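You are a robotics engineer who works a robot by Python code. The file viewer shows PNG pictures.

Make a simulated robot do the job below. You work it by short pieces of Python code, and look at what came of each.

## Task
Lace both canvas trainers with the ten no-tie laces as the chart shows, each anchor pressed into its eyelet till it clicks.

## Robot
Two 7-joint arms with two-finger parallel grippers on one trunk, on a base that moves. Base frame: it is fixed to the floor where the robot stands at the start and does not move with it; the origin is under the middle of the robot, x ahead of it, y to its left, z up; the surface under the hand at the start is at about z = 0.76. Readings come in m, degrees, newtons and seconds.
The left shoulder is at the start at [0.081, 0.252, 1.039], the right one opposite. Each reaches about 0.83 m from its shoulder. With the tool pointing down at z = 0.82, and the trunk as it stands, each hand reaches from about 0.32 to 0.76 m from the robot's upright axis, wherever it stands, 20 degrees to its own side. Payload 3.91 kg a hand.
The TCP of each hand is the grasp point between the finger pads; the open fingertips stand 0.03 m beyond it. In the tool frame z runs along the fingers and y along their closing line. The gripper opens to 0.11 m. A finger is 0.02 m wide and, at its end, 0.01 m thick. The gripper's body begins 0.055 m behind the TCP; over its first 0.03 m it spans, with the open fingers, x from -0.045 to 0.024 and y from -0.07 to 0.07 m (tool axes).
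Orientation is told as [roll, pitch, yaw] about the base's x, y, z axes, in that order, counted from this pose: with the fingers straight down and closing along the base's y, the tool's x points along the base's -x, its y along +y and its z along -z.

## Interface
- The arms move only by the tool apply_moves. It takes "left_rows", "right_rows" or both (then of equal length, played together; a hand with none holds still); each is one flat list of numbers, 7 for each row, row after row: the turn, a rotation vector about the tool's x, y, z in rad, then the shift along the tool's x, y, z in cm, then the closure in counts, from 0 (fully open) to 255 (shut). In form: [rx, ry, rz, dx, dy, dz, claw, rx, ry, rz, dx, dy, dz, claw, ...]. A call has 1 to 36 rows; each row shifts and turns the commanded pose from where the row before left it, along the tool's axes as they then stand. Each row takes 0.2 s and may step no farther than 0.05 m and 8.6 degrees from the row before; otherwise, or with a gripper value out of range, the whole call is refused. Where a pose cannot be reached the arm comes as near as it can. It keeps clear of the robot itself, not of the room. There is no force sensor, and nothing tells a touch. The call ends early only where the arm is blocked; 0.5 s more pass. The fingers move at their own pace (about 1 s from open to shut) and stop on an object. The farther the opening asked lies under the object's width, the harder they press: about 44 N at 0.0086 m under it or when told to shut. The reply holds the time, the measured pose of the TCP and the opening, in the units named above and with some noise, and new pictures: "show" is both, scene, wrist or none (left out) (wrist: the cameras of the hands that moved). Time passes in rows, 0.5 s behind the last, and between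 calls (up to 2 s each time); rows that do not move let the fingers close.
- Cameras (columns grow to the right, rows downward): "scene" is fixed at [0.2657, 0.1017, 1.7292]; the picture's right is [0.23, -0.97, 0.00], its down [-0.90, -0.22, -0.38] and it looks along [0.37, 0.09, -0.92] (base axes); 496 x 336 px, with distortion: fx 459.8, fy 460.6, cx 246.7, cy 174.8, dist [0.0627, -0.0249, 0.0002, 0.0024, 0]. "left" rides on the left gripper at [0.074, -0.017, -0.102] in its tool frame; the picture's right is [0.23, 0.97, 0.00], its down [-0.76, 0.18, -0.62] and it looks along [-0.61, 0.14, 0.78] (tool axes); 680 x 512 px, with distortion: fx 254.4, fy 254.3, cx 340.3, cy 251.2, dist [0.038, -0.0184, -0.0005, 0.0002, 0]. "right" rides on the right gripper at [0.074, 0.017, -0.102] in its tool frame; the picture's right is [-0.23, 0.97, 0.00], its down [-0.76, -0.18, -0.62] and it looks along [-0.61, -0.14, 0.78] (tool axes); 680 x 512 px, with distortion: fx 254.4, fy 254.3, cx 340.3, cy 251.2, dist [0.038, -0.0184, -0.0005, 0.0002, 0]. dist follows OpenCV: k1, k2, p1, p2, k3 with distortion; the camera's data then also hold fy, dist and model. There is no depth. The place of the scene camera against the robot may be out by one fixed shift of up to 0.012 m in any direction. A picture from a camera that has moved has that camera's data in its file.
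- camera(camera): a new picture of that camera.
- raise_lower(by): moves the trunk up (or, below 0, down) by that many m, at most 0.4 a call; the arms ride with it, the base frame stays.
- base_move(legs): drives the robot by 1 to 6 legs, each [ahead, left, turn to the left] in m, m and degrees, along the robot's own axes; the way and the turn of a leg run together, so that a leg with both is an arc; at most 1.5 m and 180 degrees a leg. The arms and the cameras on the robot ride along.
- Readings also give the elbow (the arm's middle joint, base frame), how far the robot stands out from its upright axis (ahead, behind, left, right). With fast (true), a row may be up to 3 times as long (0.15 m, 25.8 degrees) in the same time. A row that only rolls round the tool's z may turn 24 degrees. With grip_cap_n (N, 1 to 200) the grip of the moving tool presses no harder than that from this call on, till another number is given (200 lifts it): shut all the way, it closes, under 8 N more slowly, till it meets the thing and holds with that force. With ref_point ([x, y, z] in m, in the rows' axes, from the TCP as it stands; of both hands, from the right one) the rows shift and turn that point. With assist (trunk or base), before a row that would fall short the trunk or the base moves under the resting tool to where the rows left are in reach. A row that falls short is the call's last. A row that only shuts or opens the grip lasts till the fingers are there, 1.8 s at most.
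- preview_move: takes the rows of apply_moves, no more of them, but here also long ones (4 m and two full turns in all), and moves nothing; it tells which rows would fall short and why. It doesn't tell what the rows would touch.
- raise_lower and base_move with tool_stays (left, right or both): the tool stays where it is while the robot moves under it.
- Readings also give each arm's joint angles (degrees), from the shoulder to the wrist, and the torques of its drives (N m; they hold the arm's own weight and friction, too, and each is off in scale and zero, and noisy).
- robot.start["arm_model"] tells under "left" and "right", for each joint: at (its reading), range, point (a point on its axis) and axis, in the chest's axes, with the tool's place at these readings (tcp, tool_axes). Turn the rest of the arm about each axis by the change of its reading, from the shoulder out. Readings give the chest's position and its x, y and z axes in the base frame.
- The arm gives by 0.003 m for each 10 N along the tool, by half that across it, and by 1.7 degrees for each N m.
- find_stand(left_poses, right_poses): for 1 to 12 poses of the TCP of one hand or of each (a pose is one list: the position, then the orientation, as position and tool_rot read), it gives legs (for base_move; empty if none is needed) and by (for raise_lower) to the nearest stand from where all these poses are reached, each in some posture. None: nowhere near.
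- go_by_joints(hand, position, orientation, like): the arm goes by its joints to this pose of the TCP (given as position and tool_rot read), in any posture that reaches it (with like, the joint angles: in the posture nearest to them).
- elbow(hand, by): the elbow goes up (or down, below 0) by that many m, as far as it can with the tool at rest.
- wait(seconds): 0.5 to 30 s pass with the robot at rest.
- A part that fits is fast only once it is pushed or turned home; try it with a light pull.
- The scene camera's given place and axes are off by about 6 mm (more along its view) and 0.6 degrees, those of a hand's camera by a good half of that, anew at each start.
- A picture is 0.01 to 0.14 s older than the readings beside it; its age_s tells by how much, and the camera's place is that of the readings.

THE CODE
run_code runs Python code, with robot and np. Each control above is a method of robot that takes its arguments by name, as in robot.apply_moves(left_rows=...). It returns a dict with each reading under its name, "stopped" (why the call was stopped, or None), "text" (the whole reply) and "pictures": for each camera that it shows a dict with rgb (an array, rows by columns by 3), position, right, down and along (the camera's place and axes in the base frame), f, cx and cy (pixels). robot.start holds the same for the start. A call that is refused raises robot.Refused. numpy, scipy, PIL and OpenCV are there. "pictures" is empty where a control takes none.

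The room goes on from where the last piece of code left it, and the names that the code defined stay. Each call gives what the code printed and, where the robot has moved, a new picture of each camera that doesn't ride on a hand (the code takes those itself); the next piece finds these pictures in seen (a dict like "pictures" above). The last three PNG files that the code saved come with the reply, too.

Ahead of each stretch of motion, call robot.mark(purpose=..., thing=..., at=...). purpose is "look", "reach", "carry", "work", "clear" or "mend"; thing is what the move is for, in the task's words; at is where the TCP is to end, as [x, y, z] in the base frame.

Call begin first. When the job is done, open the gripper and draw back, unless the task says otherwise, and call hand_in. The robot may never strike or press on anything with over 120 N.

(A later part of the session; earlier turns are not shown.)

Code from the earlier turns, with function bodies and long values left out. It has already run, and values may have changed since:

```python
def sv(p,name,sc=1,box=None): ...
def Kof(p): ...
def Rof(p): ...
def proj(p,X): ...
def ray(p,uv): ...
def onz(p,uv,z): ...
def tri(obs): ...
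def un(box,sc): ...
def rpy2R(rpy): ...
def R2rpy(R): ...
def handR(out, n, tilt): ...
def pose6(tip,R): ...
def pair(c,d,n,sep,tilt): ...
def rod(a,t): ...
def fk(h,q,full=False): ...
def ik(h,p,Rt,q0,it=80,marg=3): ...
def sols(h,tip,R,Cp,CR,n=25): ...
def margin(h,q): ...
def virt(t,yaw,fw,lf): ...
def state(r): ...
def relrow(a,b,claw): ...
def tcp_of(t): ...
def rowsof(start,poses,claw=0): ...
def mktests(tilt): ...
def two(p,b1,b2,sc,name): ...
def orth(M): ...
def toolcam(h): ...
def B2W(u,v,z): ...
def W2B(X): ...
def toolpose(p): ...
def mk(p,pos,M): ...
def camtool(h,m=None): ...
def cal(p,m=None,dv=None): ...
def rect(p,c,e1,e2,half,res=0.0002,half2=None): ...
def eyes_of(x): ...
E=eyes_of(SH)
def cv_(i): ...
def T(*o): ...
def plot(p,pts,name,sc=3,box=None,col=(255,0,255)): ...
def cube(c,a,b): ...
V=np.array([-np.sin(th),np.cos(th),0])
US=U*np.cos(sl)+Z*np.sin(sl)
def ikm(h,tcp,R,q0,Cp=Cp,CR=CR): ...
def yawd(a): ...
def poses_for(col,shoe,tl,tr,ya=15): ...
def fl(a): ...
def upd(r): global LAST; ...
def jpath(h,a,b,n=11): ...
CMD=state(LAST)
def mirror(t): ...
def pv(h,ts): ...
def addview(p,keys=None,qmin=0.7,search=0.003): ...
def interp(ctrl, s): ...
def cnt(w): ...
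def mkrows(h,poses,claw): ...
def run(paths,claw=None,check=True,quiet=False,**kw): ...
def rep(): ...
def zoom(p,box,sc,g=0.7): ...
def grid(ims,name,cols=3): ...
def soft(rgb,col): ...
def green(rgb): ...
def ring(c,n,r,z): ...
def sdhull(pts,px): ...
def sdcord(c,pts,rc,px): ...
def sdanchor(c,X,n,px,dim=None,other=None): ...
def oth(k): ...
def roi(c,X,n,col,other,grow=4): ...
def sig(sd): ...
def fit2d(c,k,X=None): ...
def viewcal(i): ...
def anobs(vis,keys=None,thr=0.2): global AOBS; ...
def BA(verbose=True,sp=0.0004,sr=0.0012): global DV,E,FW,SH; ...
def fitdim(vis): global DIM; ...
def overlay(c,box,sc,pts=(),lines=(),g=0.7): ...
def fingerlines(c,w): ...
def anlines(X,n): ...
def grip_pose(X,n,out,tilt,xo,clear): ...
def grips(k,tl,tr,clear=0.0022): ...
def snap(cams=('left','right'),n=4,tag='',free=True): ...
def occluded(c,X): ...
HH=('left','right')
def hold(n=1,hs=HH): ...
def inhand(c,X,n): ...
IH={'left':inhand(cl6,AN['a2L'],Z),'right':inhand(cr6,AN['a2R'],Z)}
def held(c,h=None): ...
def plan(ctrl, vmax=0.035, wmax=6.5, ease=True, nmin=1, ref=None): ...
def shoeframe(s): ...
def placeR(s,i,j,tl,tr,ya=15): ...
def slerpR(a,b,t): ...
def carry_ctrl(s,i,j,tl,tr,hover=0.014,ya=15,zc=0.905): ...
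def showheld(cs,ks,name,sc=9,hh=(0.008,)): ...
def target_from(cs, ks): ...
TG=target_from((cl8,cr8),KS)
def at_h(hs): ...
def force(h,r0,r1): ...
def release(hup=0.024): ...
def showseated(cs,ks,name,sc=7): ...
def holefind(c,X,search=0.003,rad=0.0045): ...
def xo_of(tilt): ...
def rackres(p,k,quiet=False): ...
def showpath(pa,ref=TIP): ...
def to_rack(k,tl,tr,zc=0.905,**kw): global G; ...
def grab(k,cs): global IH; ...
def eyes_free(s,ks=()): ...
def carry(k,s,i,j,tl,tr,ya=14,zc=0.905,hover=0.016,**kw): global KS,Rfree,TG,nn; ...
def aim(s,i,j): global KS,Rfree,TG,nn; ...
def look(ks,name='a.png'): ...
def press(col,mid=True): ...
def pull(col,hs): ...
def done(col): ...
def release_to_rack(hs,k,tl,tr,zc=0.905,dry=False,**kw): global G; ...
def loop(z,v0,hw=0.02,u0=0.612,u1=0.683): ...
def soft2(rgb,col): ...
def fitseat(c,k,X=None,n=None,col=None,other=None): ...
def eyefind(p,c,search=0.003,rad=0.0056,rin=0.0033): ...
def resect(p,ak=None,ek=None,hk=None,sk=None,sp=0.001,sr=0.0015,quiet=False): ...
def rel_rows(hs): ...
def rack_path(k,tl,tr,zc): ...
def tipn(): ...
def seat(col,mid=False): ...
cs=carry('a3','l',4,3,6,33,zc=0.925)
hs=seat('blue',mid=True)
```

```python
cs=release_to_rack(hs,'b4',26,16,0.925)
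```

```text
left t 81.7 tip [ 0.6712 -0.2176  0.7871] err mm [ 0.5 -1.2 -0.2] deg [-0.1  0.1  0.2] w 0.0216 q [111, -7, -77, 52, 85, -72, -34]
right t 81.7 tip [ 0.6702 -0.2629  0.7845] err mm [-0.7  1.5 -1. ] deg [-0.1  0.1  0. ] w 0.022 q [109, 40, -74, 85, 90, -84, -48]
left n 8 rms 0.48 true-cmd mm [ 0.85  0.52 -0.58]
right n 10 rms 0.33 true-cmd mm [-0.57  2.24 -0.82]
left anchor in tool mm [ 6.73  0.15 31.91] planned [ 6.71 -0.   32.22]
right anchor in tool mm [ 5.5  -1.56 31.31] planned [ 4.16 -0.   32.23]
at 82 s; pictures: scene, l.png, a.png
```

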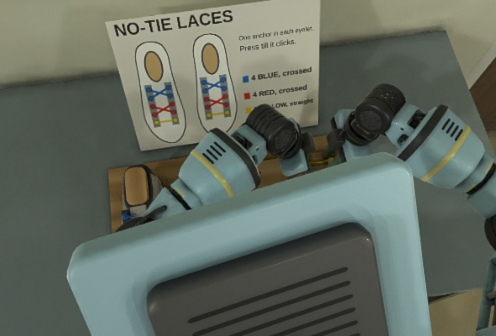

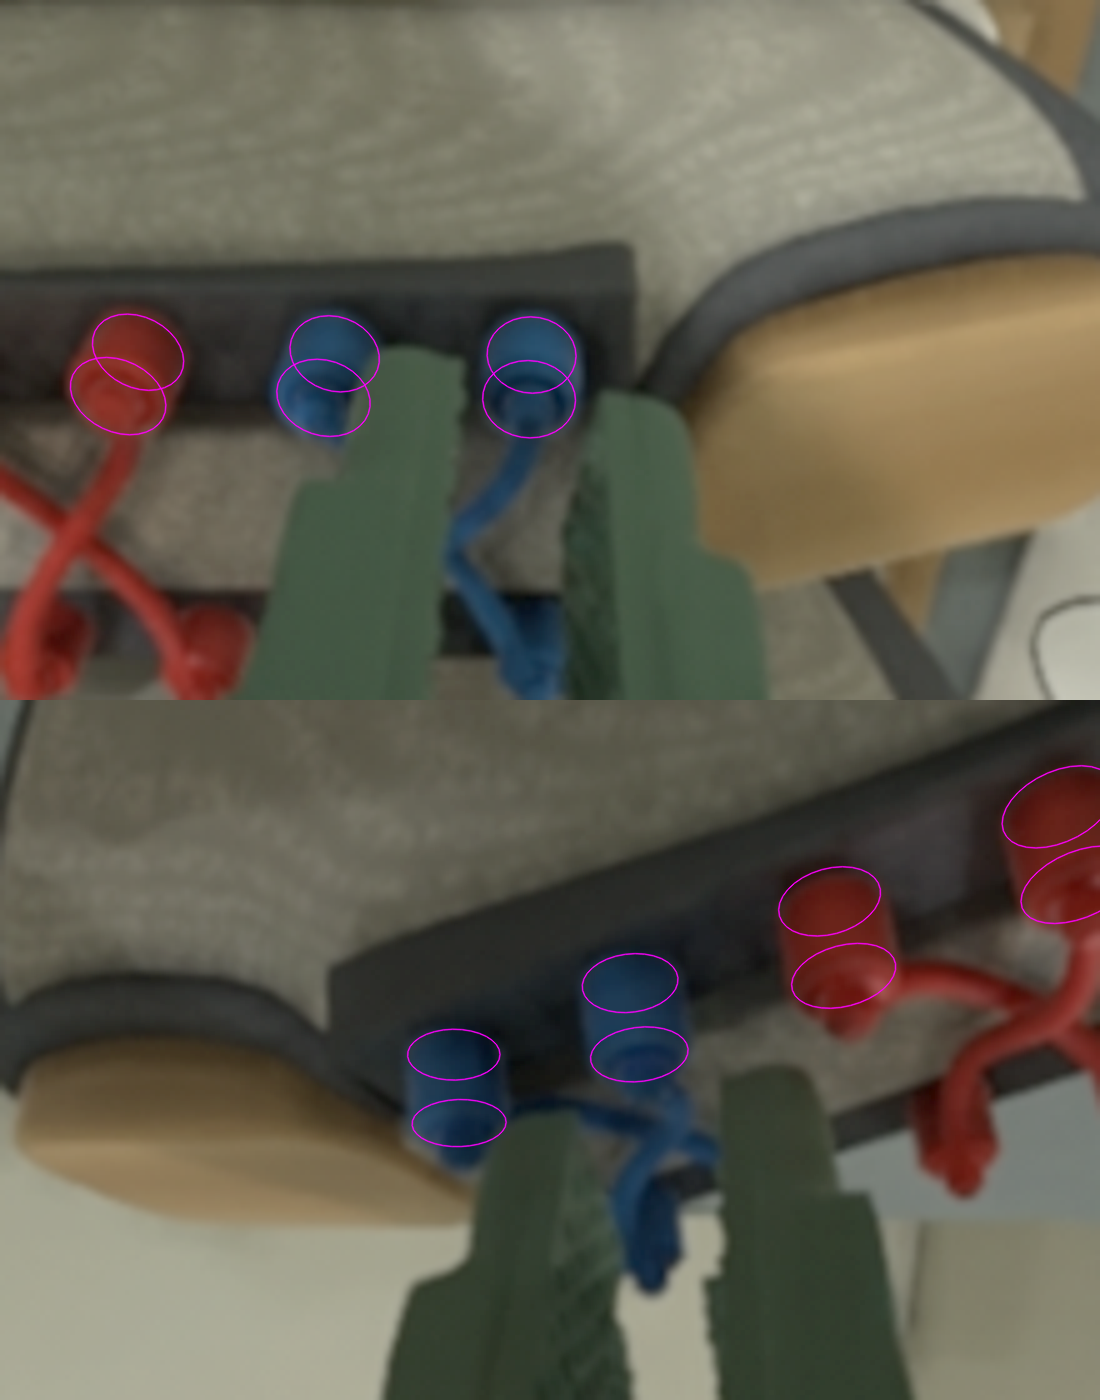

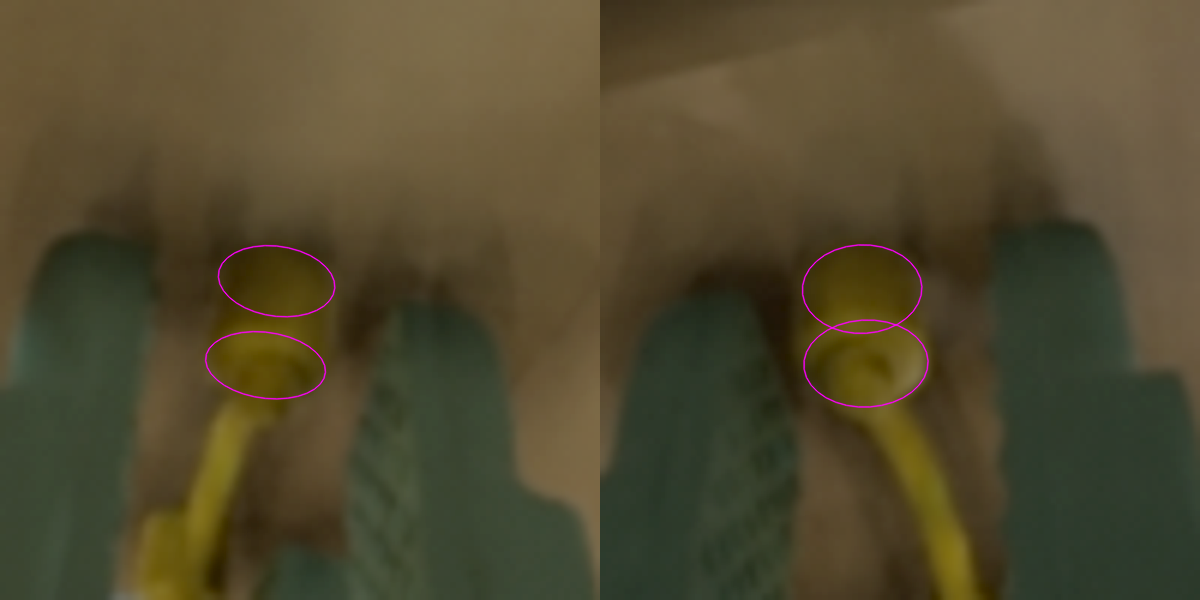

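```python
def carry_ctrl(s,i,j,tl,tr,hover=0.014,ya=15,zc=0.905):
    Rp,n=placeR(s,i,j,tl,tr,ya);ref={h:IH[h][0] for h in HH}
    A0={h:CMD[h][0]+CMD[h][1]@ref[h] for h in HH};A1={'left':E[s+'L%d'%i],'right':E[s+'R%d'%j]}
    m0=(A0['left']+A0['right'])/2;m1=(A1['left']+A1['right'])/2;d0=A0['left']-m0;d1=A1['left']-m1
    b0=W2B(m0);b1=W2B(m1);zt=max(zc,b1[2]+0.045)
    mids=[(B2W(b0[0]*0.7+b1[0]*0.3,b0[1]+0.085,zt),0.3),(m1+n*(zt-b1[2]+0.008)/n[2],0.9)]
    out={h:[] for h in HH}
    for m,t in mids:
        d=d0*(1-t)+d1*t;d*=min(np.linalg.norm(d),0.027)/np.linalg.norm(d)
        for h,sg in (('left',1),('right',-1)): out[h].append((m+sg*d,slerpR(CMD[h][1],Rp[h],t)))
    for h in HH: out[h].append((A1[h]+n*hover,Rp[h]))
    return out,ref
cg=grab('b4',cs)
cs=carry('b4','r',0,0,26,16,zc=0.89)
```

```text
left t 82.4 tip [ 0.6715 -0.2177  0.7875] err mm [ 0.5 -1.4  0. ] deg [-0.1 -0.   0.2] w 0.0105 q [111, -7, -77, 52, 85, -72, -34]
right t 82.4 tip [ 0.6724 -0.2653  0.7858] err mm [-0.1  0.2 -0.1] deg [-0.2  0.1  0. ] w 0.0108 q [109, 40, -74, 84, 90, -84, -49]
left n 8 rms 0.48 true-cmd mm [ 0.89  0.32 -0.35]
right n 10 rms 0.36 true-cmd mm [-0.41  2.13 -1.07]
left in hand [ 6.99 -0.14 32.25]
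right in hand [ 4.39  0.15 31.74]
left t 86.1 tip [0.4827 0.0417 0.8621] err mm [-1.5  0.8  0.8] deg [ 0.  -0.1  0.1] w 0.0105 q [109, 52, -71, 142, 73, -75, -4]
right t 86.1 tip [ 0.4852 -0.0007  0.8601] err mm [ 0.2 -0.6  1. ] deg [ 0.  -0.2 -0.1] w 0.0108 q [119, 13, -82, 123, 68, -88, 15]
left n 6 rms 0.12 true-cmd mm [-0.45  0.04 -0.12]
right n 7 rms 0.15 true-cmd mm [ 0.73 -0.15 -0.  ]
[('rL0', [-0.1, 0.1]), ('rL1', [0.1, -0.0]), ('rL2', [-0.0, -0.1]), ('rR2', [0.2, -0.3]), ('rL3', [-0.0, 0.1]), ('rL4', [-0.0, 0.0])]
[('rR0', [-0.2, 0.1]), ('rR1', [-0.0, -0.1]), ('rR2', [0.1, -0.1]), ('rL3', [0.0, 0.3]), ('rR3', [0.1, -0.1]), ('rL4', [0.3, 0.2]), ('rR4', [-0.2, 0.0])]
left base-eyelet mm (along,across,up) [-0.47  0.04 16.03] axis off 0.13
right base-eyelet mm (along,across,up) [ 0.7  -0.16 15.77] axis off 0.16
at 86 s; pictures: scene, b.png, l.png
```

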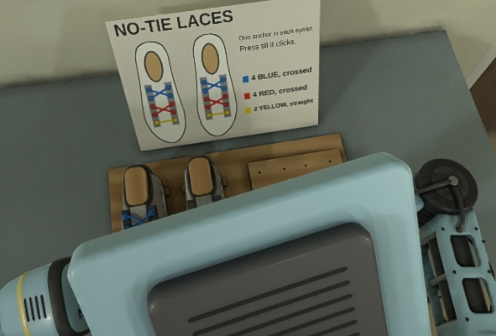

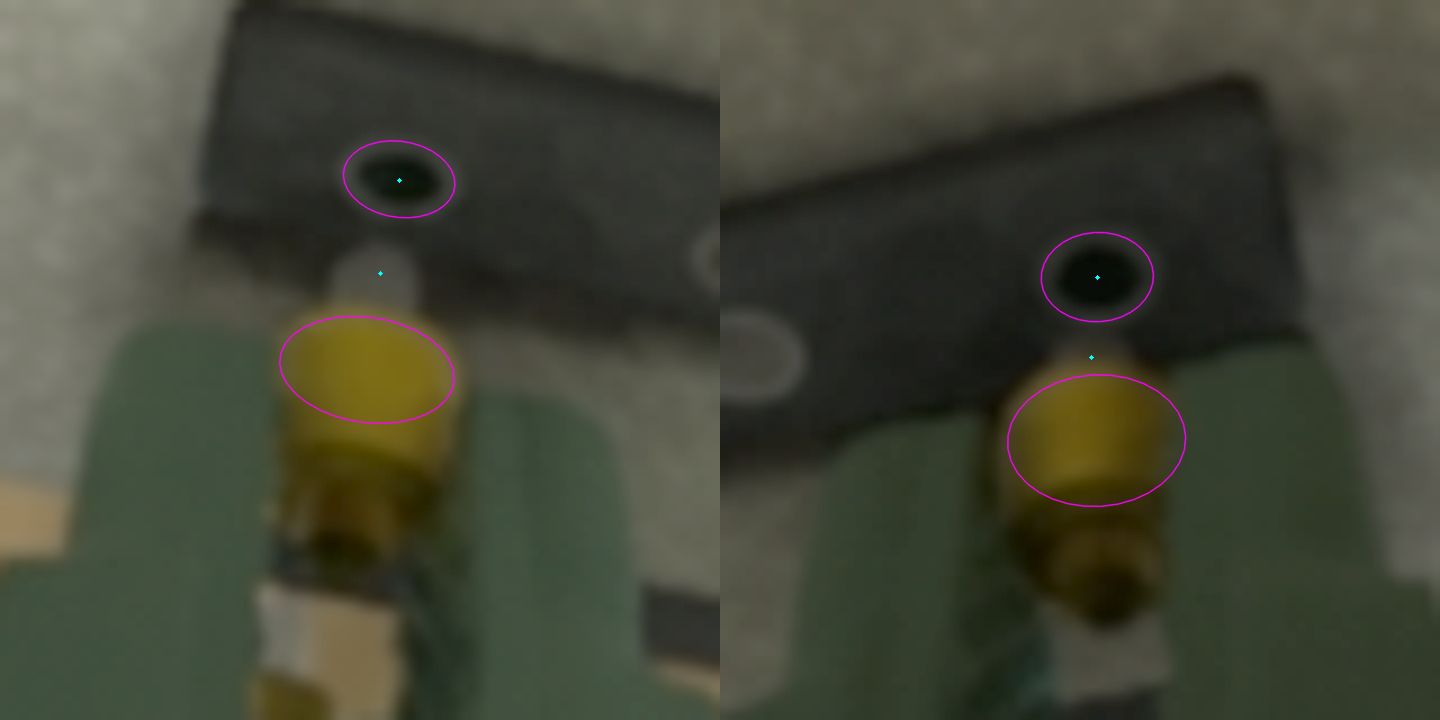

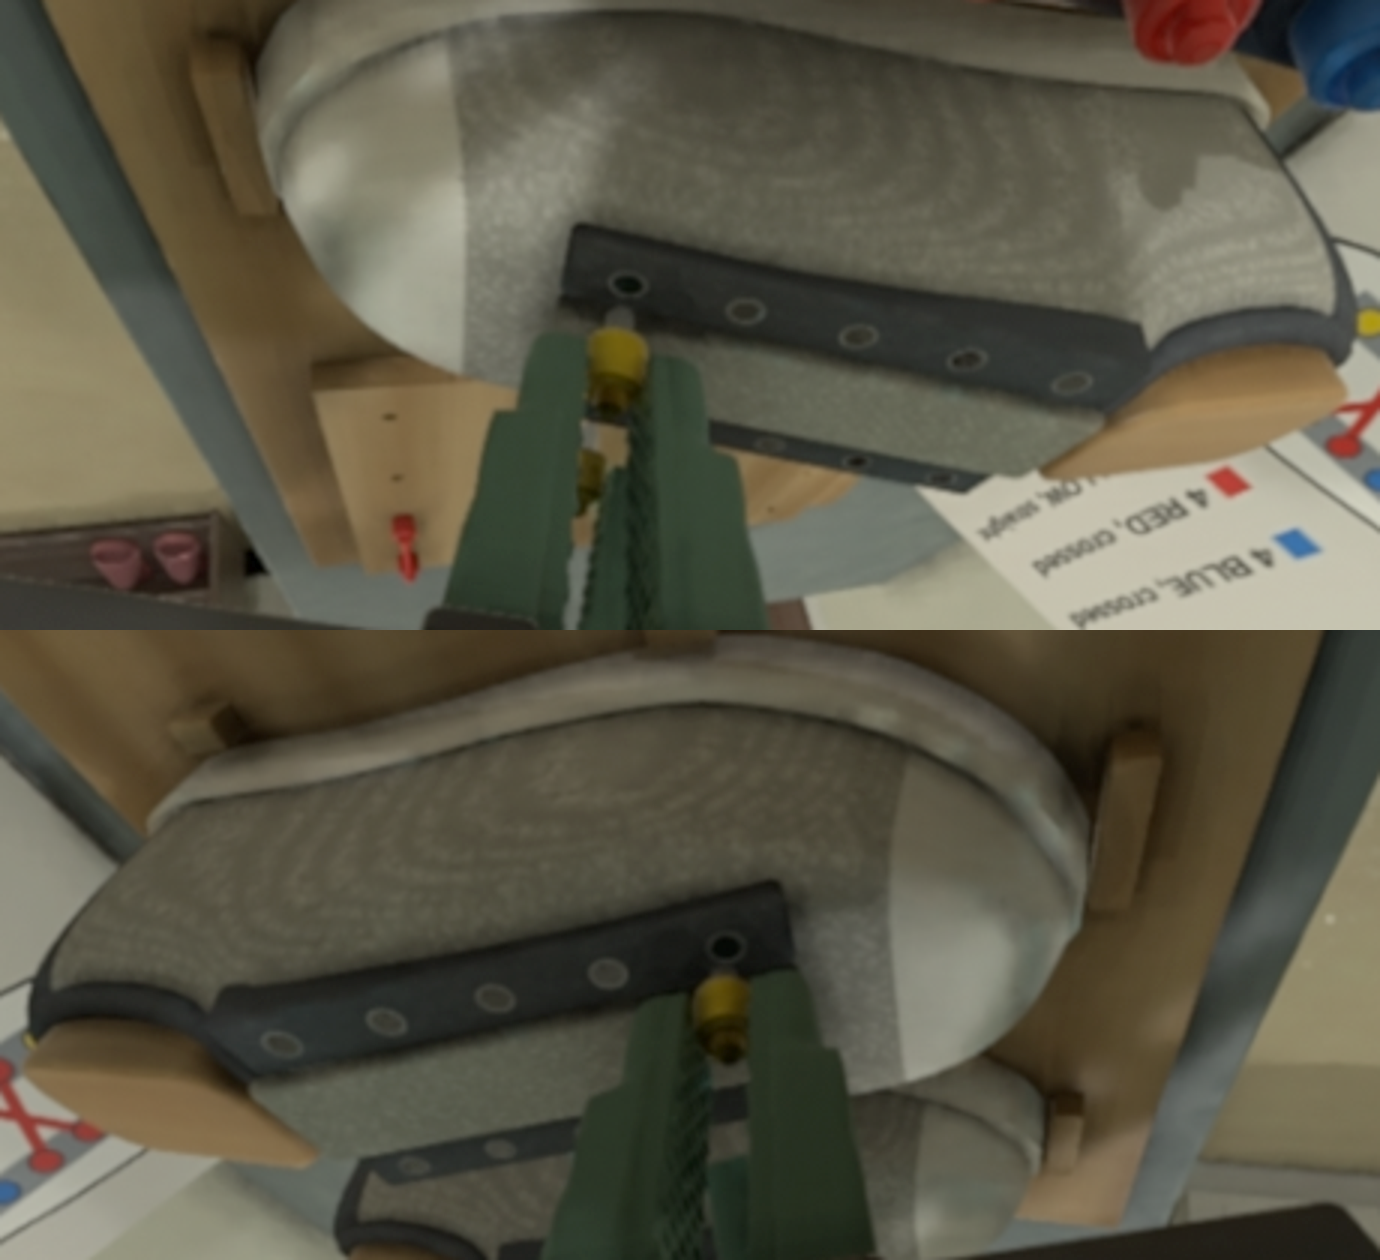

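```python
hs=seat('yellow')
```

```text
left t 87.9 tip [0.4899 0.0399 0.8463] err mm [-2.1 -0.8  7.1] deg [-0.3 -0.4  0.1] w 0.0108 q [106, 52, -73, 141, 70, -73, -6]
right t 87.9 tip [0.4902 0.001  0.8433] err mm [-1.5  0.7  6.5] deg [ 0.3 -0.6 -0.1] w 0.0108 q [117, 14, -84, 122, 65, -87, 14]
left n 4 rms 0.05 true-cmd mm [-2.48 -0.09  6.34]
right n 6 rms 0.12 true-cmd mm [-1.75  0.26  7.04]
left base-eyelet mm (along,across,up) [ 0.11 -0.14 -0.76] axis off 0.64
right base-eyelet mm (along,across,up) [-0.14  0.45 -0.05] axis off 0.75
force [[1.0, -1.1, -13.1], [-1.6, 2.4, -13.5]]
travel from hover mm [17.31 17.54]
left t 88.8 tip [0.49   0.04   0.8463] err mm [ 0.7 -0.9 -0.6] deg [0.2 0.1 0.2] w 0.0107 q [106, 52, -72, 141, 70, -74, -5]
right t 88.8 tip [0.4902 0.0011 0.8434] err mm [ 1.5  1.  -1.9] deg [ 0.   0.  -0.2] w 0.0108 q [117, 14, -83, 122, 66, -87, 14]
left n 4 rms 0.09 true-cmd mm [ 0.26 -0.2  -1.69]
right n 6 rms 0.14 true-cmd mm [ 1.08  0.18 -1.33]
left base-eyelet mm (along,across,up) [ 0.17 -0.23 -0.96] axis off 0.13
right base-eyelet mm (along,across,up) [-0.07  0.32  0.08] axis off 0.19
force [[1.9, 2.0, 6.6], [-2.0, -1.4, 3.3]]
rise under pull mm [-0.01  0.08]
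at 89 s; pictures: scene, a.png, b.png
```

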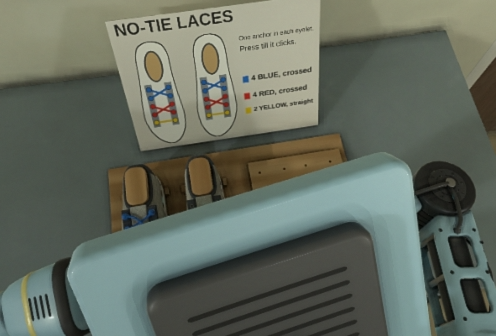

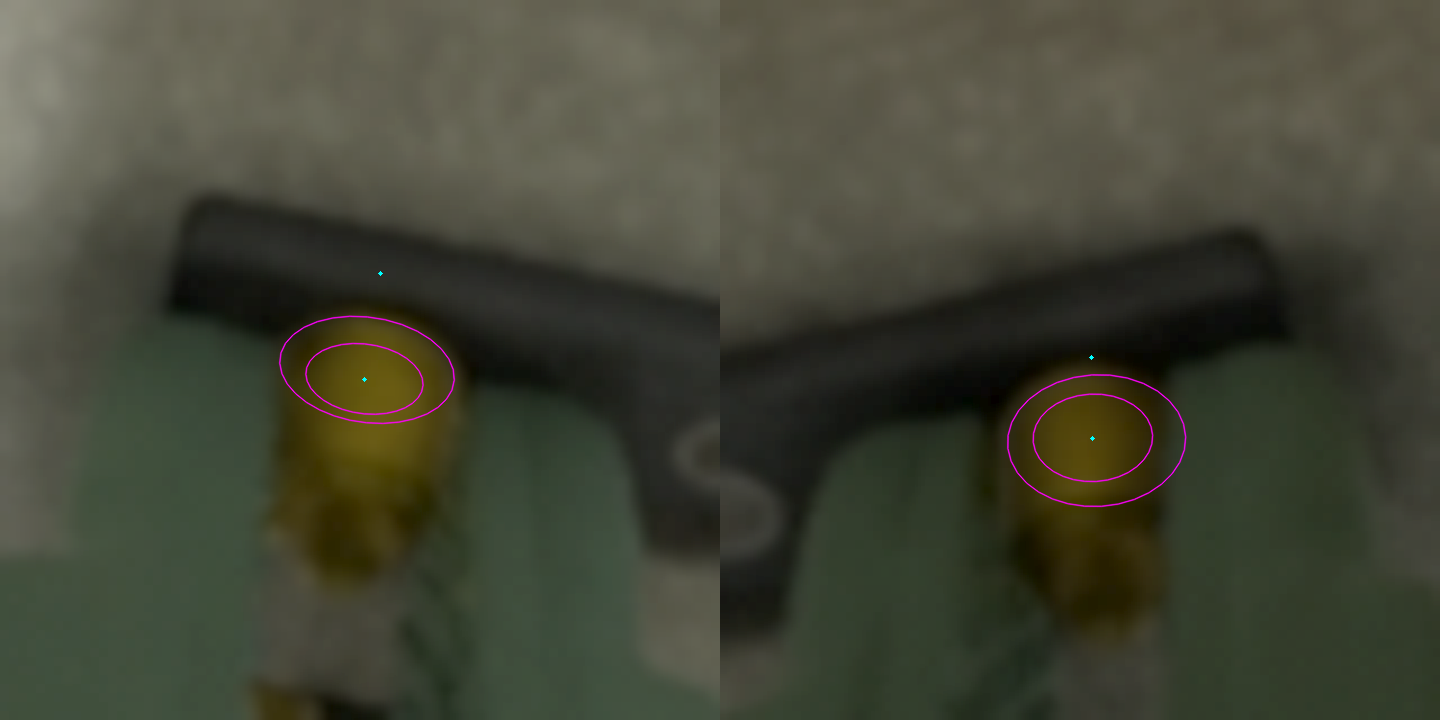

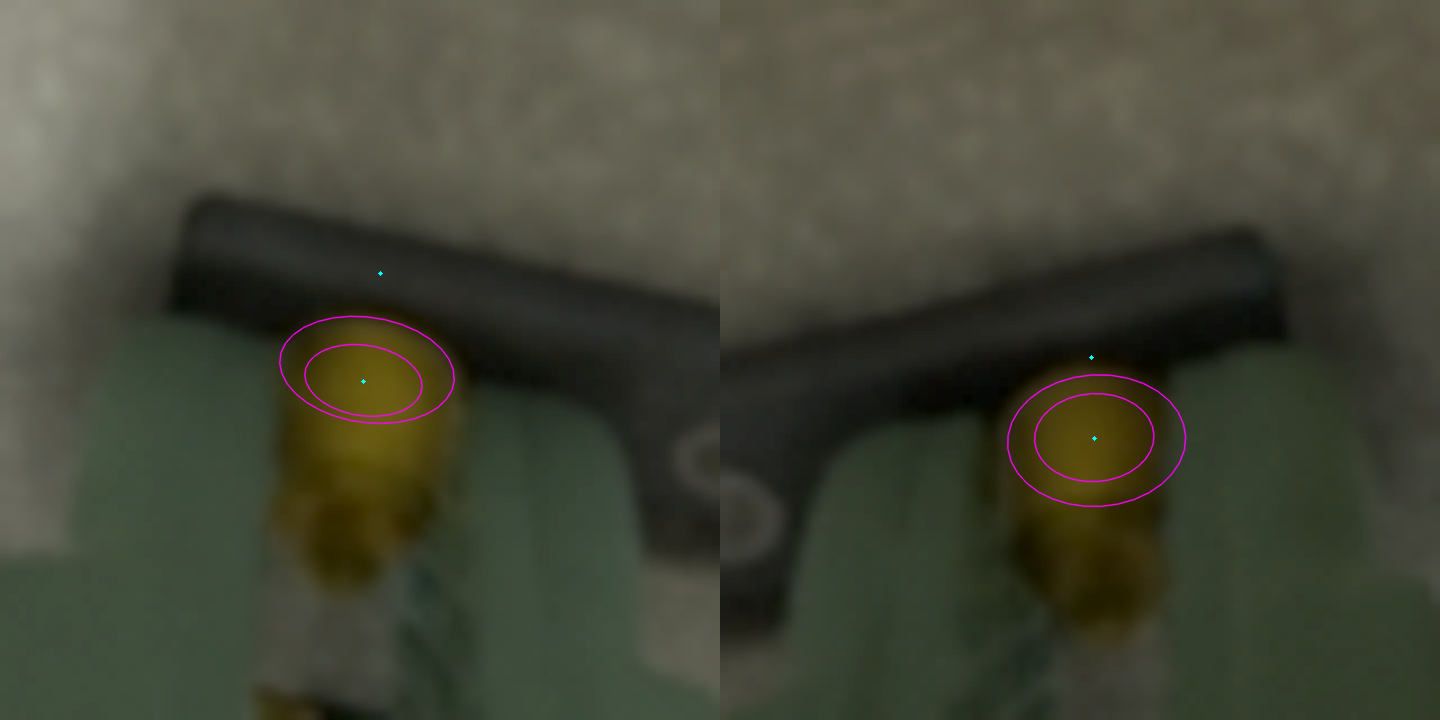

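```python
done('yellow')
release_to_rack(hs,'b0',26,16,0.875,dry=True)
cs=release_to_rack(hs,'b0',26,16,0.875)
```

```text
[0.479 0.033 0.872] [ 0.479 -0.009  0.87 ]
[0.471 0.002 0.88 ] [ 0.47  -0.04   0.878]
[ 0.464 -0.03   0.881] [ 0.464 -0.073  0.879]
[ 0.458 -0.062  0.879] [ 0.458 -0.106  0.878]
[ 0.452 -0.094  0.876] [ 0.452 -0.139  0.874]
[ 0.447 -0.126  0.87 ] [ 0.447 -0.172  0.868]
[ 0.443 -0.157  0.86 ] [ 0.443 -0.204  0.858]
[ 0.441 -0.185  0.843] [ 0.441 -0.232  0.841]
[ 0.44  -0.208  0.819] [ 0.44  -0.255  0.817]
[ 0.44  -0.216  0.798] [ 0.44  -0.264  0.797]
[ 0.439 -0.217  0.787] [ 0.44  -0.265  0.786]
every row is in reach
left t 93.1 tip [ 0.4399 -0.218   0.7875] err mm [ 0.3 -1.3  0.3] deg [ 0.1 -0.1  0.2] w 0.0217 q [106, 3, -84, 108, 68, -74, 14]
right t 93.1 tip [ 0.44  -0.264  0.786] err mm [0.4 0.6 0.4] deg [0.1 0.  0.1] w 0.0214 q [100, 67, -74, 138, 86, -78, -21]
left n 9 rms 0.32 true-cmd mm [ 1.75 -0.39 -0.52]
right n 5 rms 0.15 true-cmd mm [ 0.57  0.57 -0.44]
left anchor in tool mm [ 7.58 -0.73 31.56] planned [ 6.71 -0.   32.22]
right anchor in tool mm [ 4.   -0.43 32.13] planned [ 4.16 -0.   32.23]
at 93 s; pictures: scene, l.png, a.png
```

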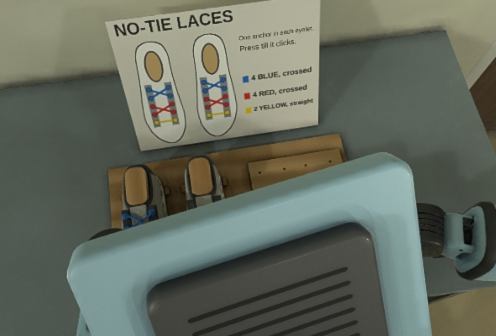

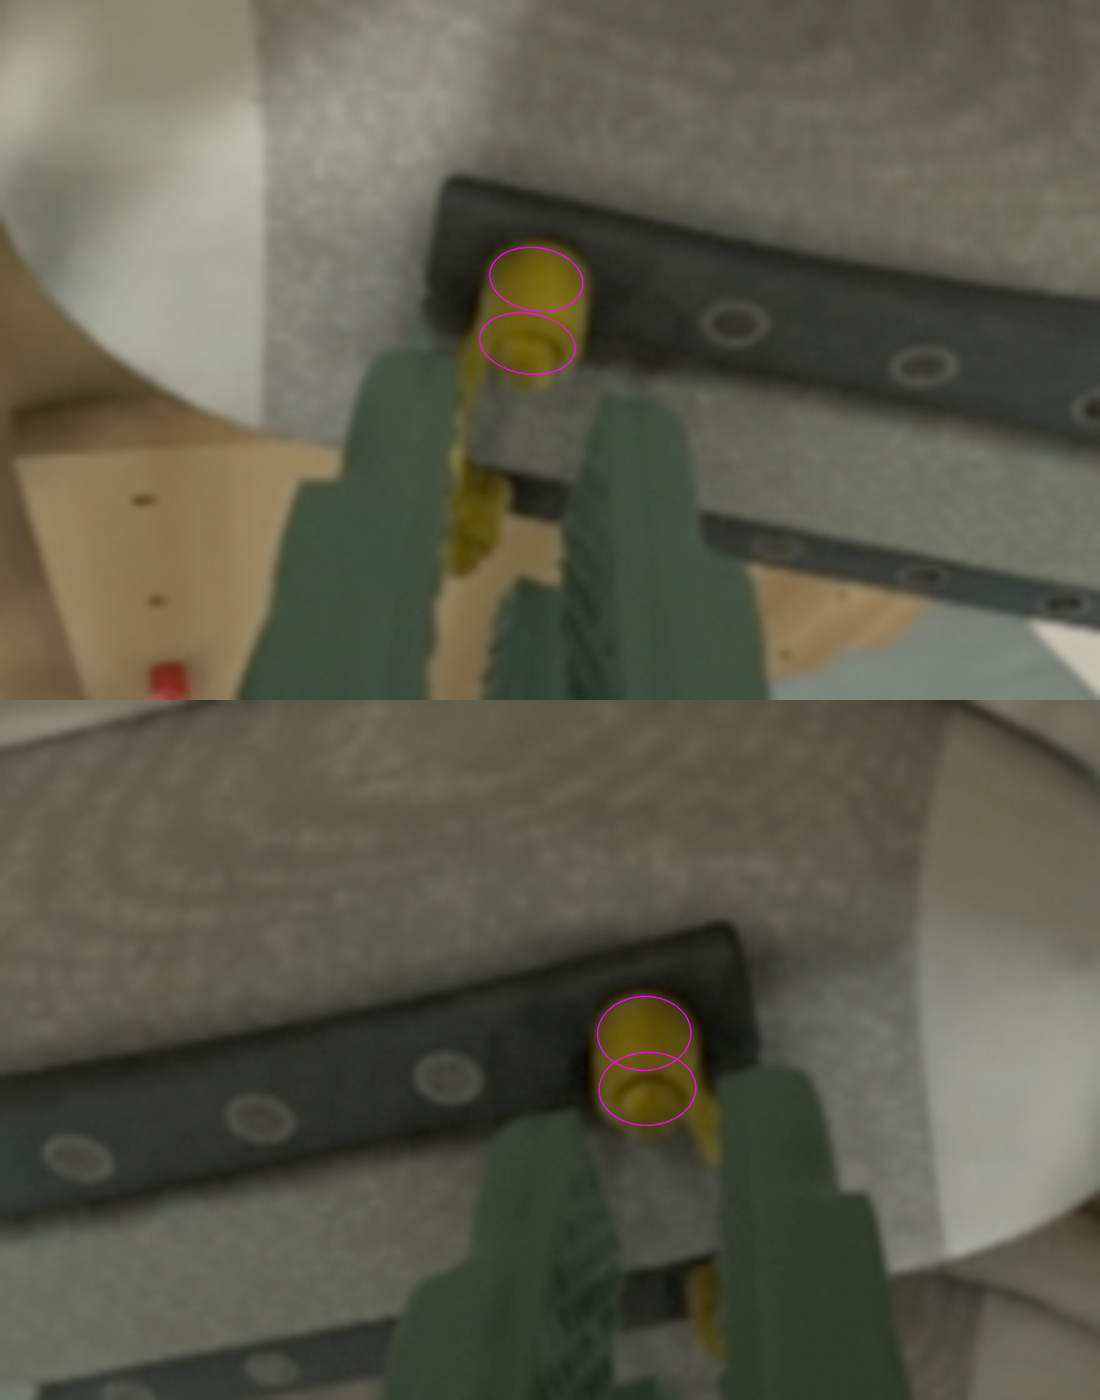

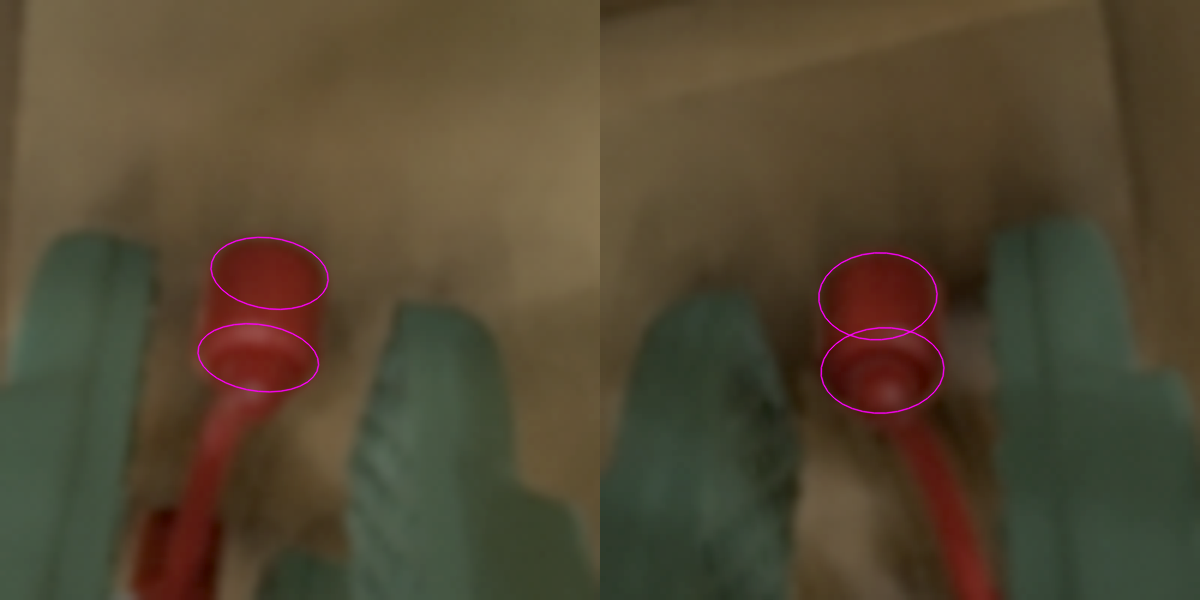

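```python
cg=grab('b0',cs)
cs=carry('b0','r',1,2,26,16,zc=0.89)
```

```text
left t 93.7 tip [ 0.4398 -0.2165  0.7881] err mm [ 0.9 -0.6  0.8] deg [ 0.1 -0.1  0.2] w 0.0108 q [106, 3, -84, 108, 68, -74, 14]
right t 93.7 tip [ 0.4379 -0.2636  0.7839] err mm [-2.   0.9 -1.8] deg [0.1 0.  0.1] w 0.0106 q [100, 66, -74, 138, 86, -78, -21]
left n 10 rms 0.44 true-cmd mm [ 2.26 -0.49 -0.77]
right n 5 rms 0.21 true-cmd mm [ 0.22  1.63 -0.74]
left in hand [ 6.95 -0.61 31.75]
right in hand [ 5.06 -0.35 31.61]
left t 97.3 tip [0.5102 0.0401 0.8694] err mm [ 0.8 -0.9  0.4] deg [ 0.   0.2 -0.2] w 0.0108 q [106, 50, -69, 141, 67, -77, 9]
right t 97.3 tip [0.5319 0.0011 0.8742] err mm [ 0.2  0.4 -0.2] deg [ 0.3  0.2 -0.1] w 0.0106 q [120, 14, -80, 112, 75, -86, -11]
left n 4 rms 0.09 true-cmd mm [ 0.45 -0.68  0.13]
right n 6 rms 0.16 true-cmd mm [ 0.82  0.09 -0.6 ]
[('rL1', [-0.0, 0.1]), ('rL2', [-0.1, -0.0]), ('rL3', [0.1, 0.1]), ('rL4', [0.0, -0.2])]
[('rR0s', [0.3, 0.2]), ('rR1', [-0.1, -0.1]), ('rR2', [-0.1, -0.0]), ('rR3', [0.0, -0.1]), ('rL4', [0.2, 0.4]), ('rR4', [0.0, 0.0])]
left base-eyelet mm (along,across,up) [ 0.46 -0.68 15.99] axis off 0.18
right base-eyelet mm (along,across,up) [ 0.59  0.1  15.17] axis off 0.02
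at 97 s; pictures: scene, b.png, l.png
```

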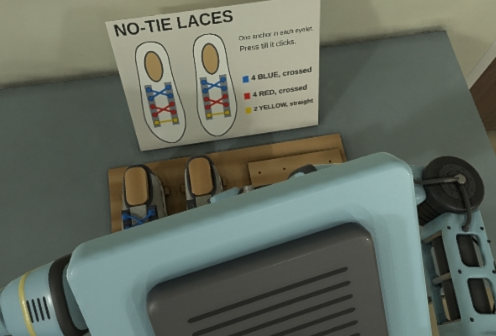

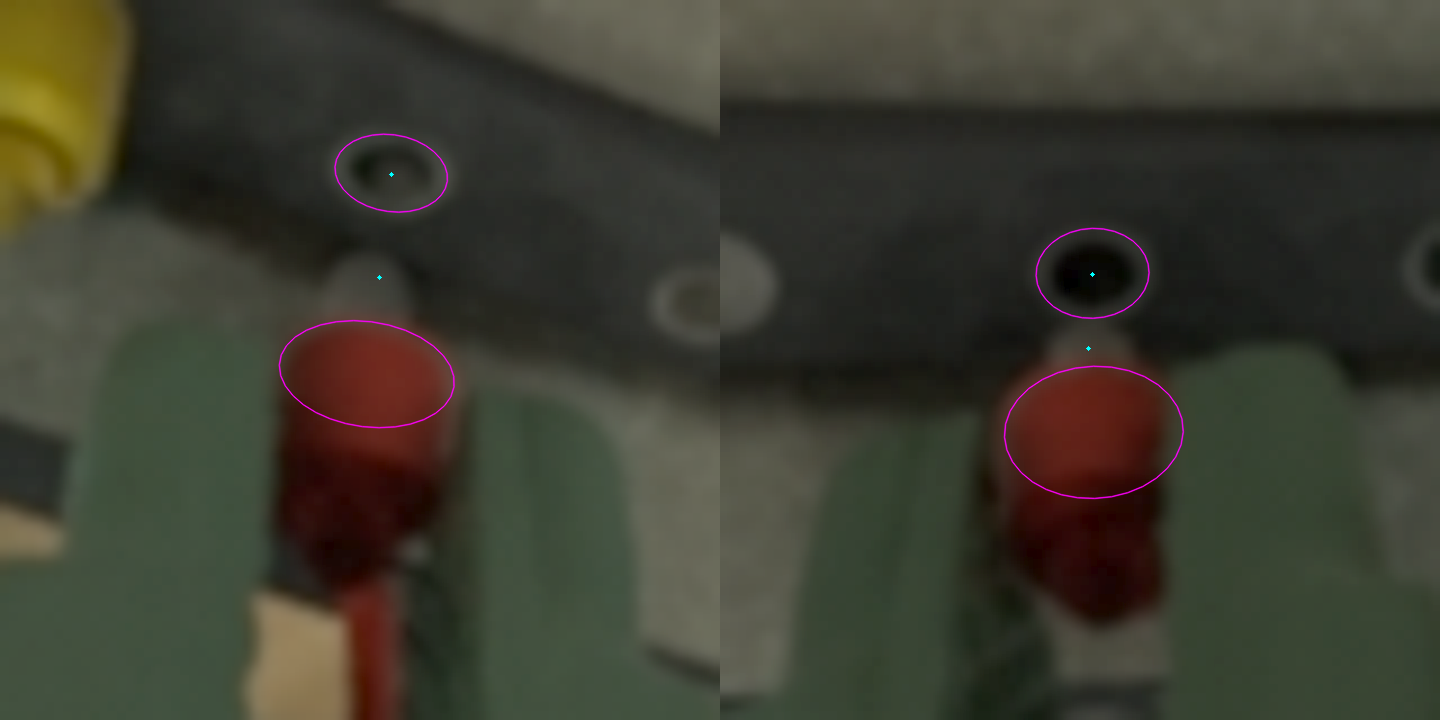

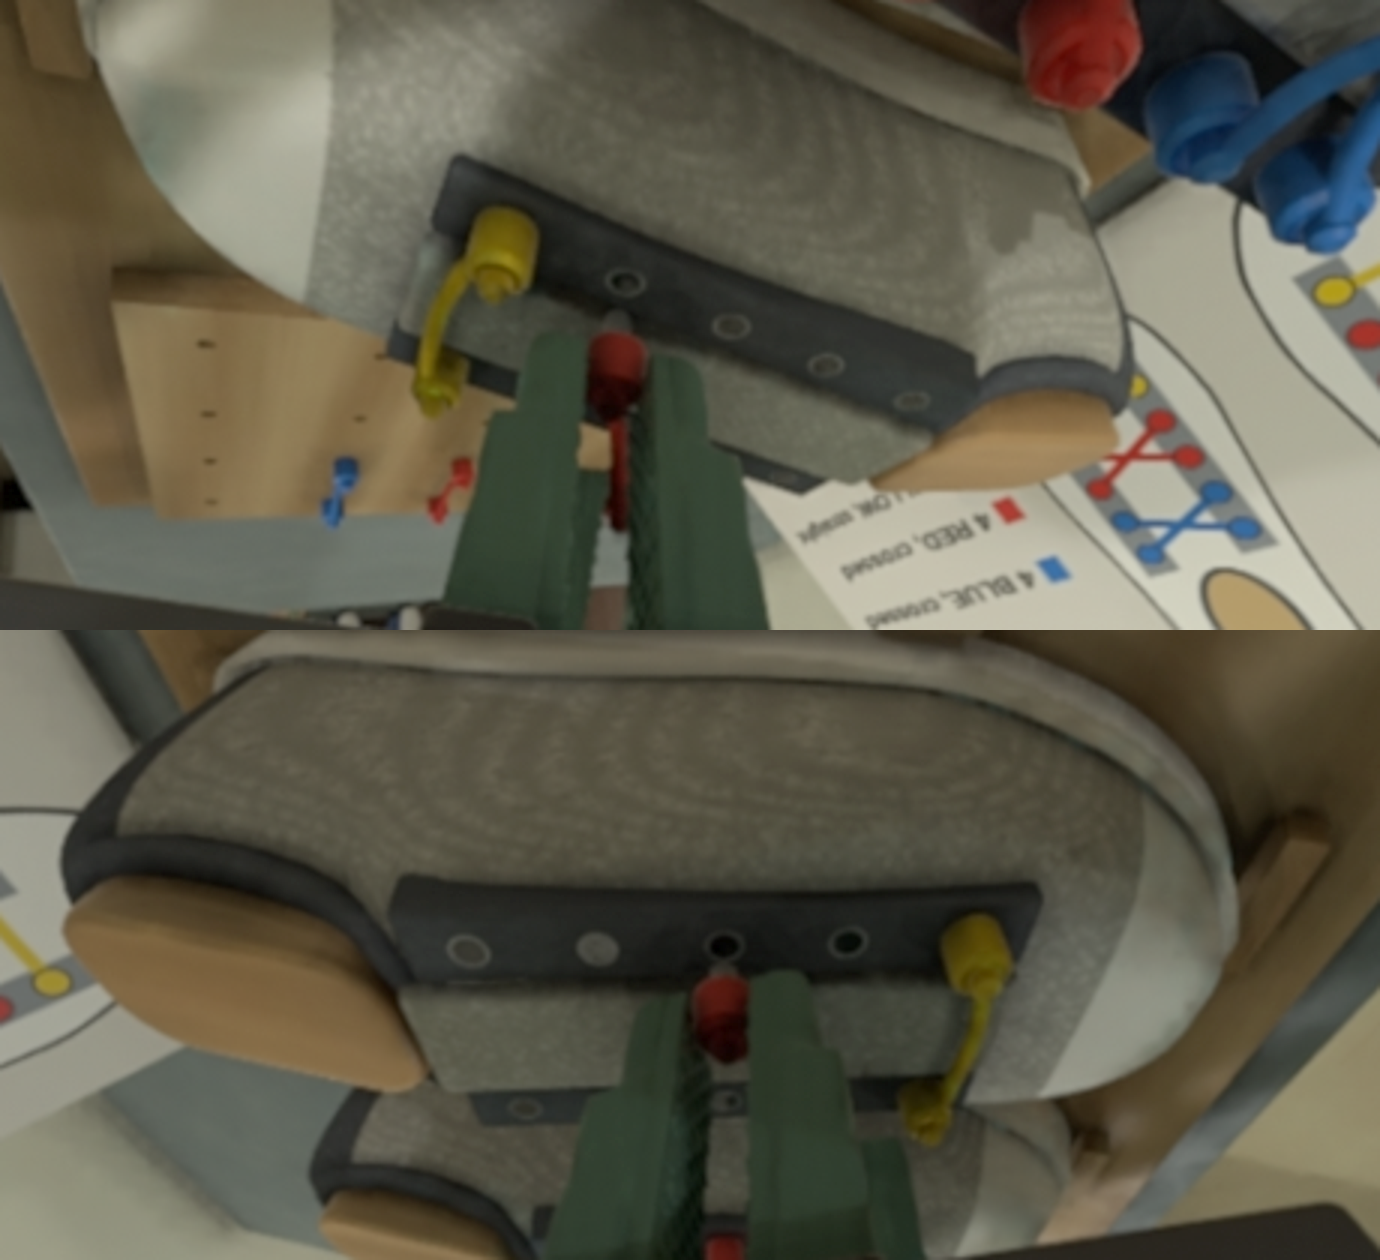

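```python
TG['left']=(TG['left'][0]+0.0004*US,TG['left'][1])
hs=seat('red')
```

```text
left t 99.2 tip [0.5148 0.0417 0.8536] err mm [-2.   0.3  6.8] deg [-0.3 -0.2 -0.4] w 0.0108 q [106, 51, -72, 140, 64, -74, 8]
right t 99.2 tip [0.5372 0.0007 0.8597] err mm [-1.1  0.   7. ] deg [ 0.2 -0.3  0. ] w 0.0106 q [119, 14, -82, 111, 74, -84, -11]
left n 3 rms 0.04 true-cmd mm [-2.   -0.38  6.72]
right n 6 rms 0.27 true-cmd mm [-1.5   0.2   6.27]
left base-eyelet mm (along,across,up) [ 0.16  0.29 -0.51] axis off 0.57
right base-eyelet mm (along,across,up) [-0.05  0.14 -0.26] axis off 0.41
force [[0.5, -1.2, -12.0], [-0.7, 3.5, -14.9]]
travel from hover mm [16.38 15.38]
left t 100.1 tip [0.515  0.0417 0.8538] err mm [ 1.1 -0.  -0.8] deg [ 0.1  0.3 -0.1] w 0.0108 q [106, 51, -72, 140, 65, -75, 8]
right t 100.1 tip [0.5373 0.0007 0.86  ] err mm [ 1.8  0.1 -1. ] deg [ 0.1  0.1 -0.1] w 0.0105 q [120, 14, -81, 111, 74, -84, -11]
left n 3 rms 0.06 true-cmd mm [ 0.65 -0.33 -1.33]
right n 5 rms 0.33 true-cmd mm [ 1.15  0.07 -1.86]
left base-eyelet mm (along,across,up) [ 0.12  0.35 -0.44] axis off 0.35
right base-eyelet mm (along,across,up) [-0.07 -0.03 -0.07] axis off 0.03
force [[1.2, 1.2, 4.8], [-1.0, -1.0, 5.1]]
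rise under pull mm [0.11 0.19]
at 100 s; pictures: scene, a.png, b.png
```

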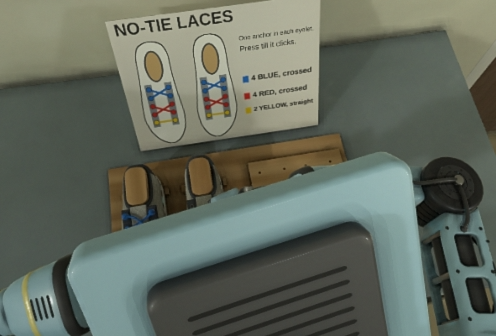

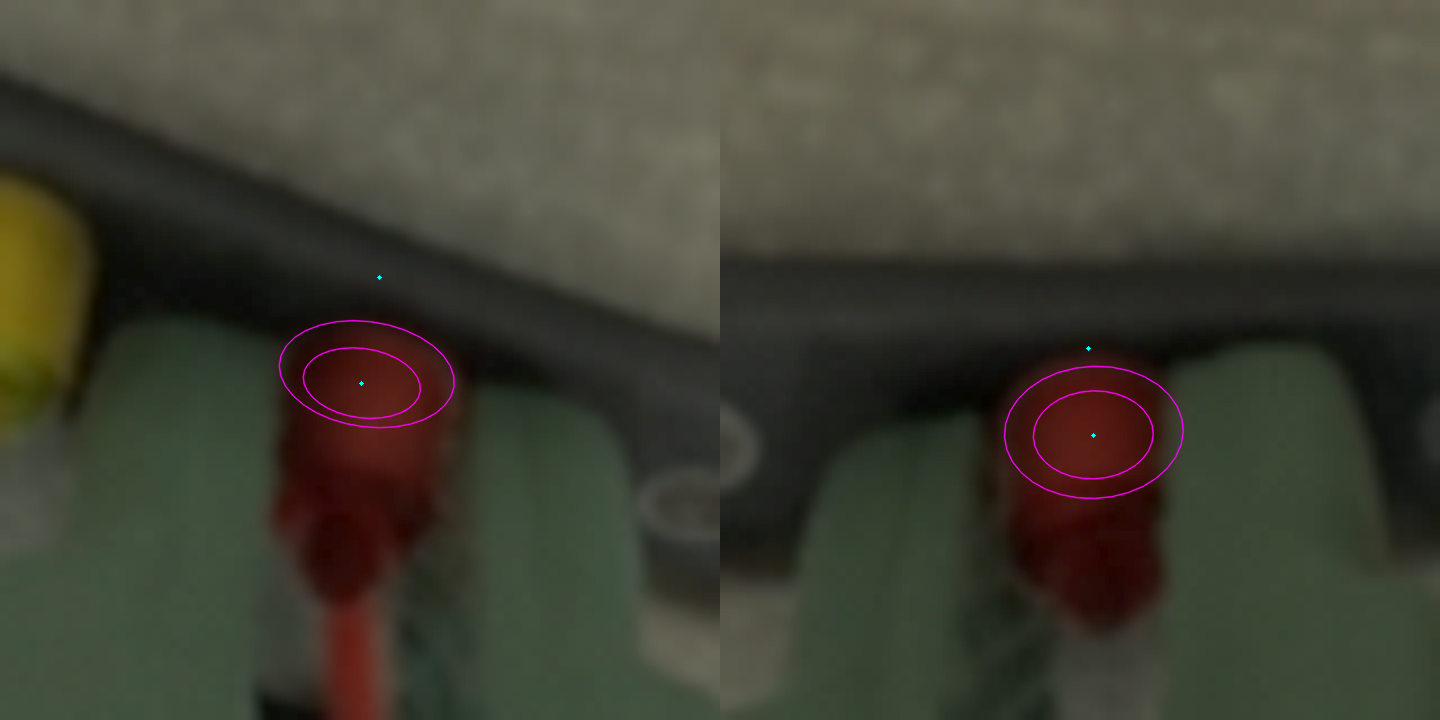

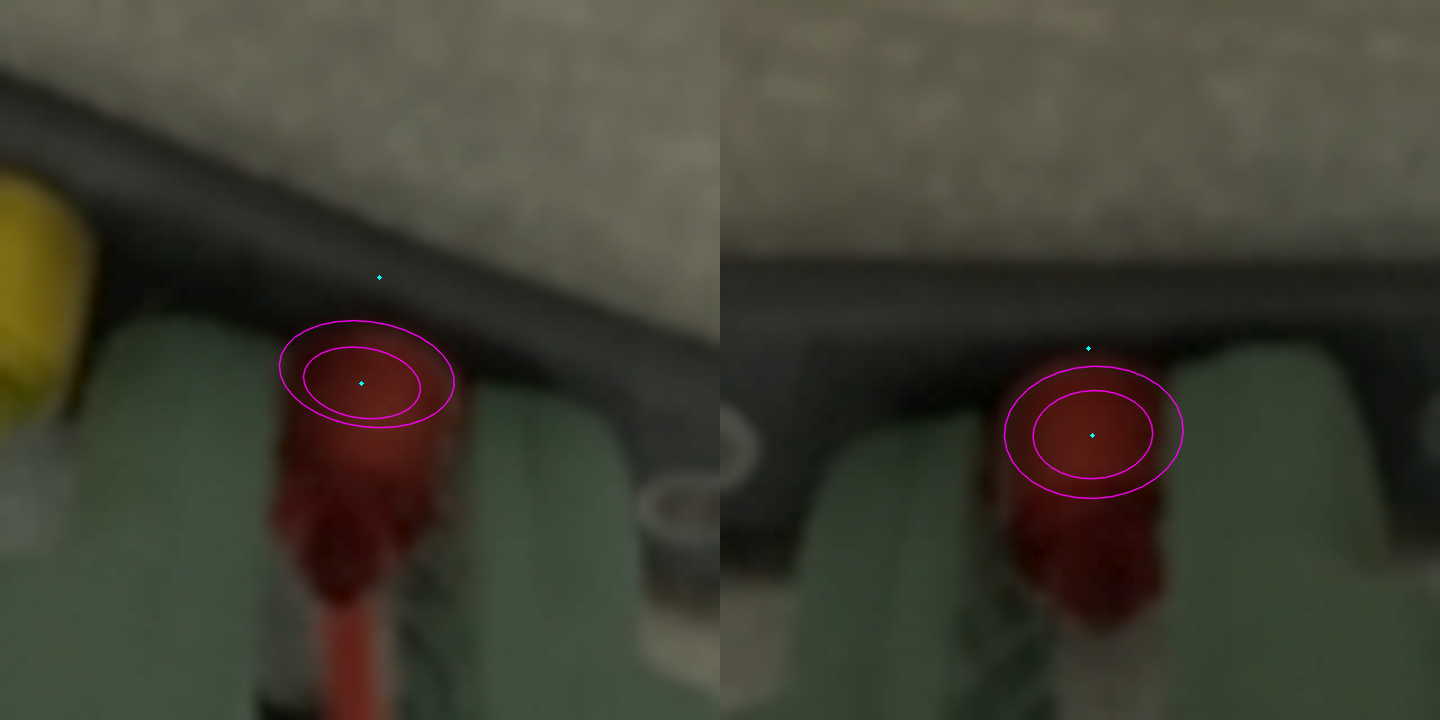

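```python
done('red')
cs=release_to_rack(hs,'b2',26,16,0.895)
```

```text
left t 104.6 tip [ 0.5557 -0.2169  0.7864] err mm [ 0.6 -0.3 -0.9] deg [-0.3 -0.   0. ] w 0.0219 q [107, 3, -80, 87, 77, -72, -8]
right t 104.6 tip [ 0.5552 -0.2626  0.7851] err mm [ 0.1  1.7 -0.5] deg [ 0.4 -0.  -0. ] w 0.0217 q [105, 55, -74, 114, 89, -81, -34]
left n 12 rms 0.47 true-cmd mm [ 0.55  0.08 -1.09]
right n 8 rms 0.26 true-cmd mm [-0.26  1.5  -0.94]
left anchor in tool mm [ 6.92  0.45 31.23] planned [ 6.71 -0.   32.22]
right anchor in tool mm [ 4.76 -1.26 31.38] planned [ 4.16 -0.   32.23]
at 105 s; pictures: scene, l.png, a.png
```

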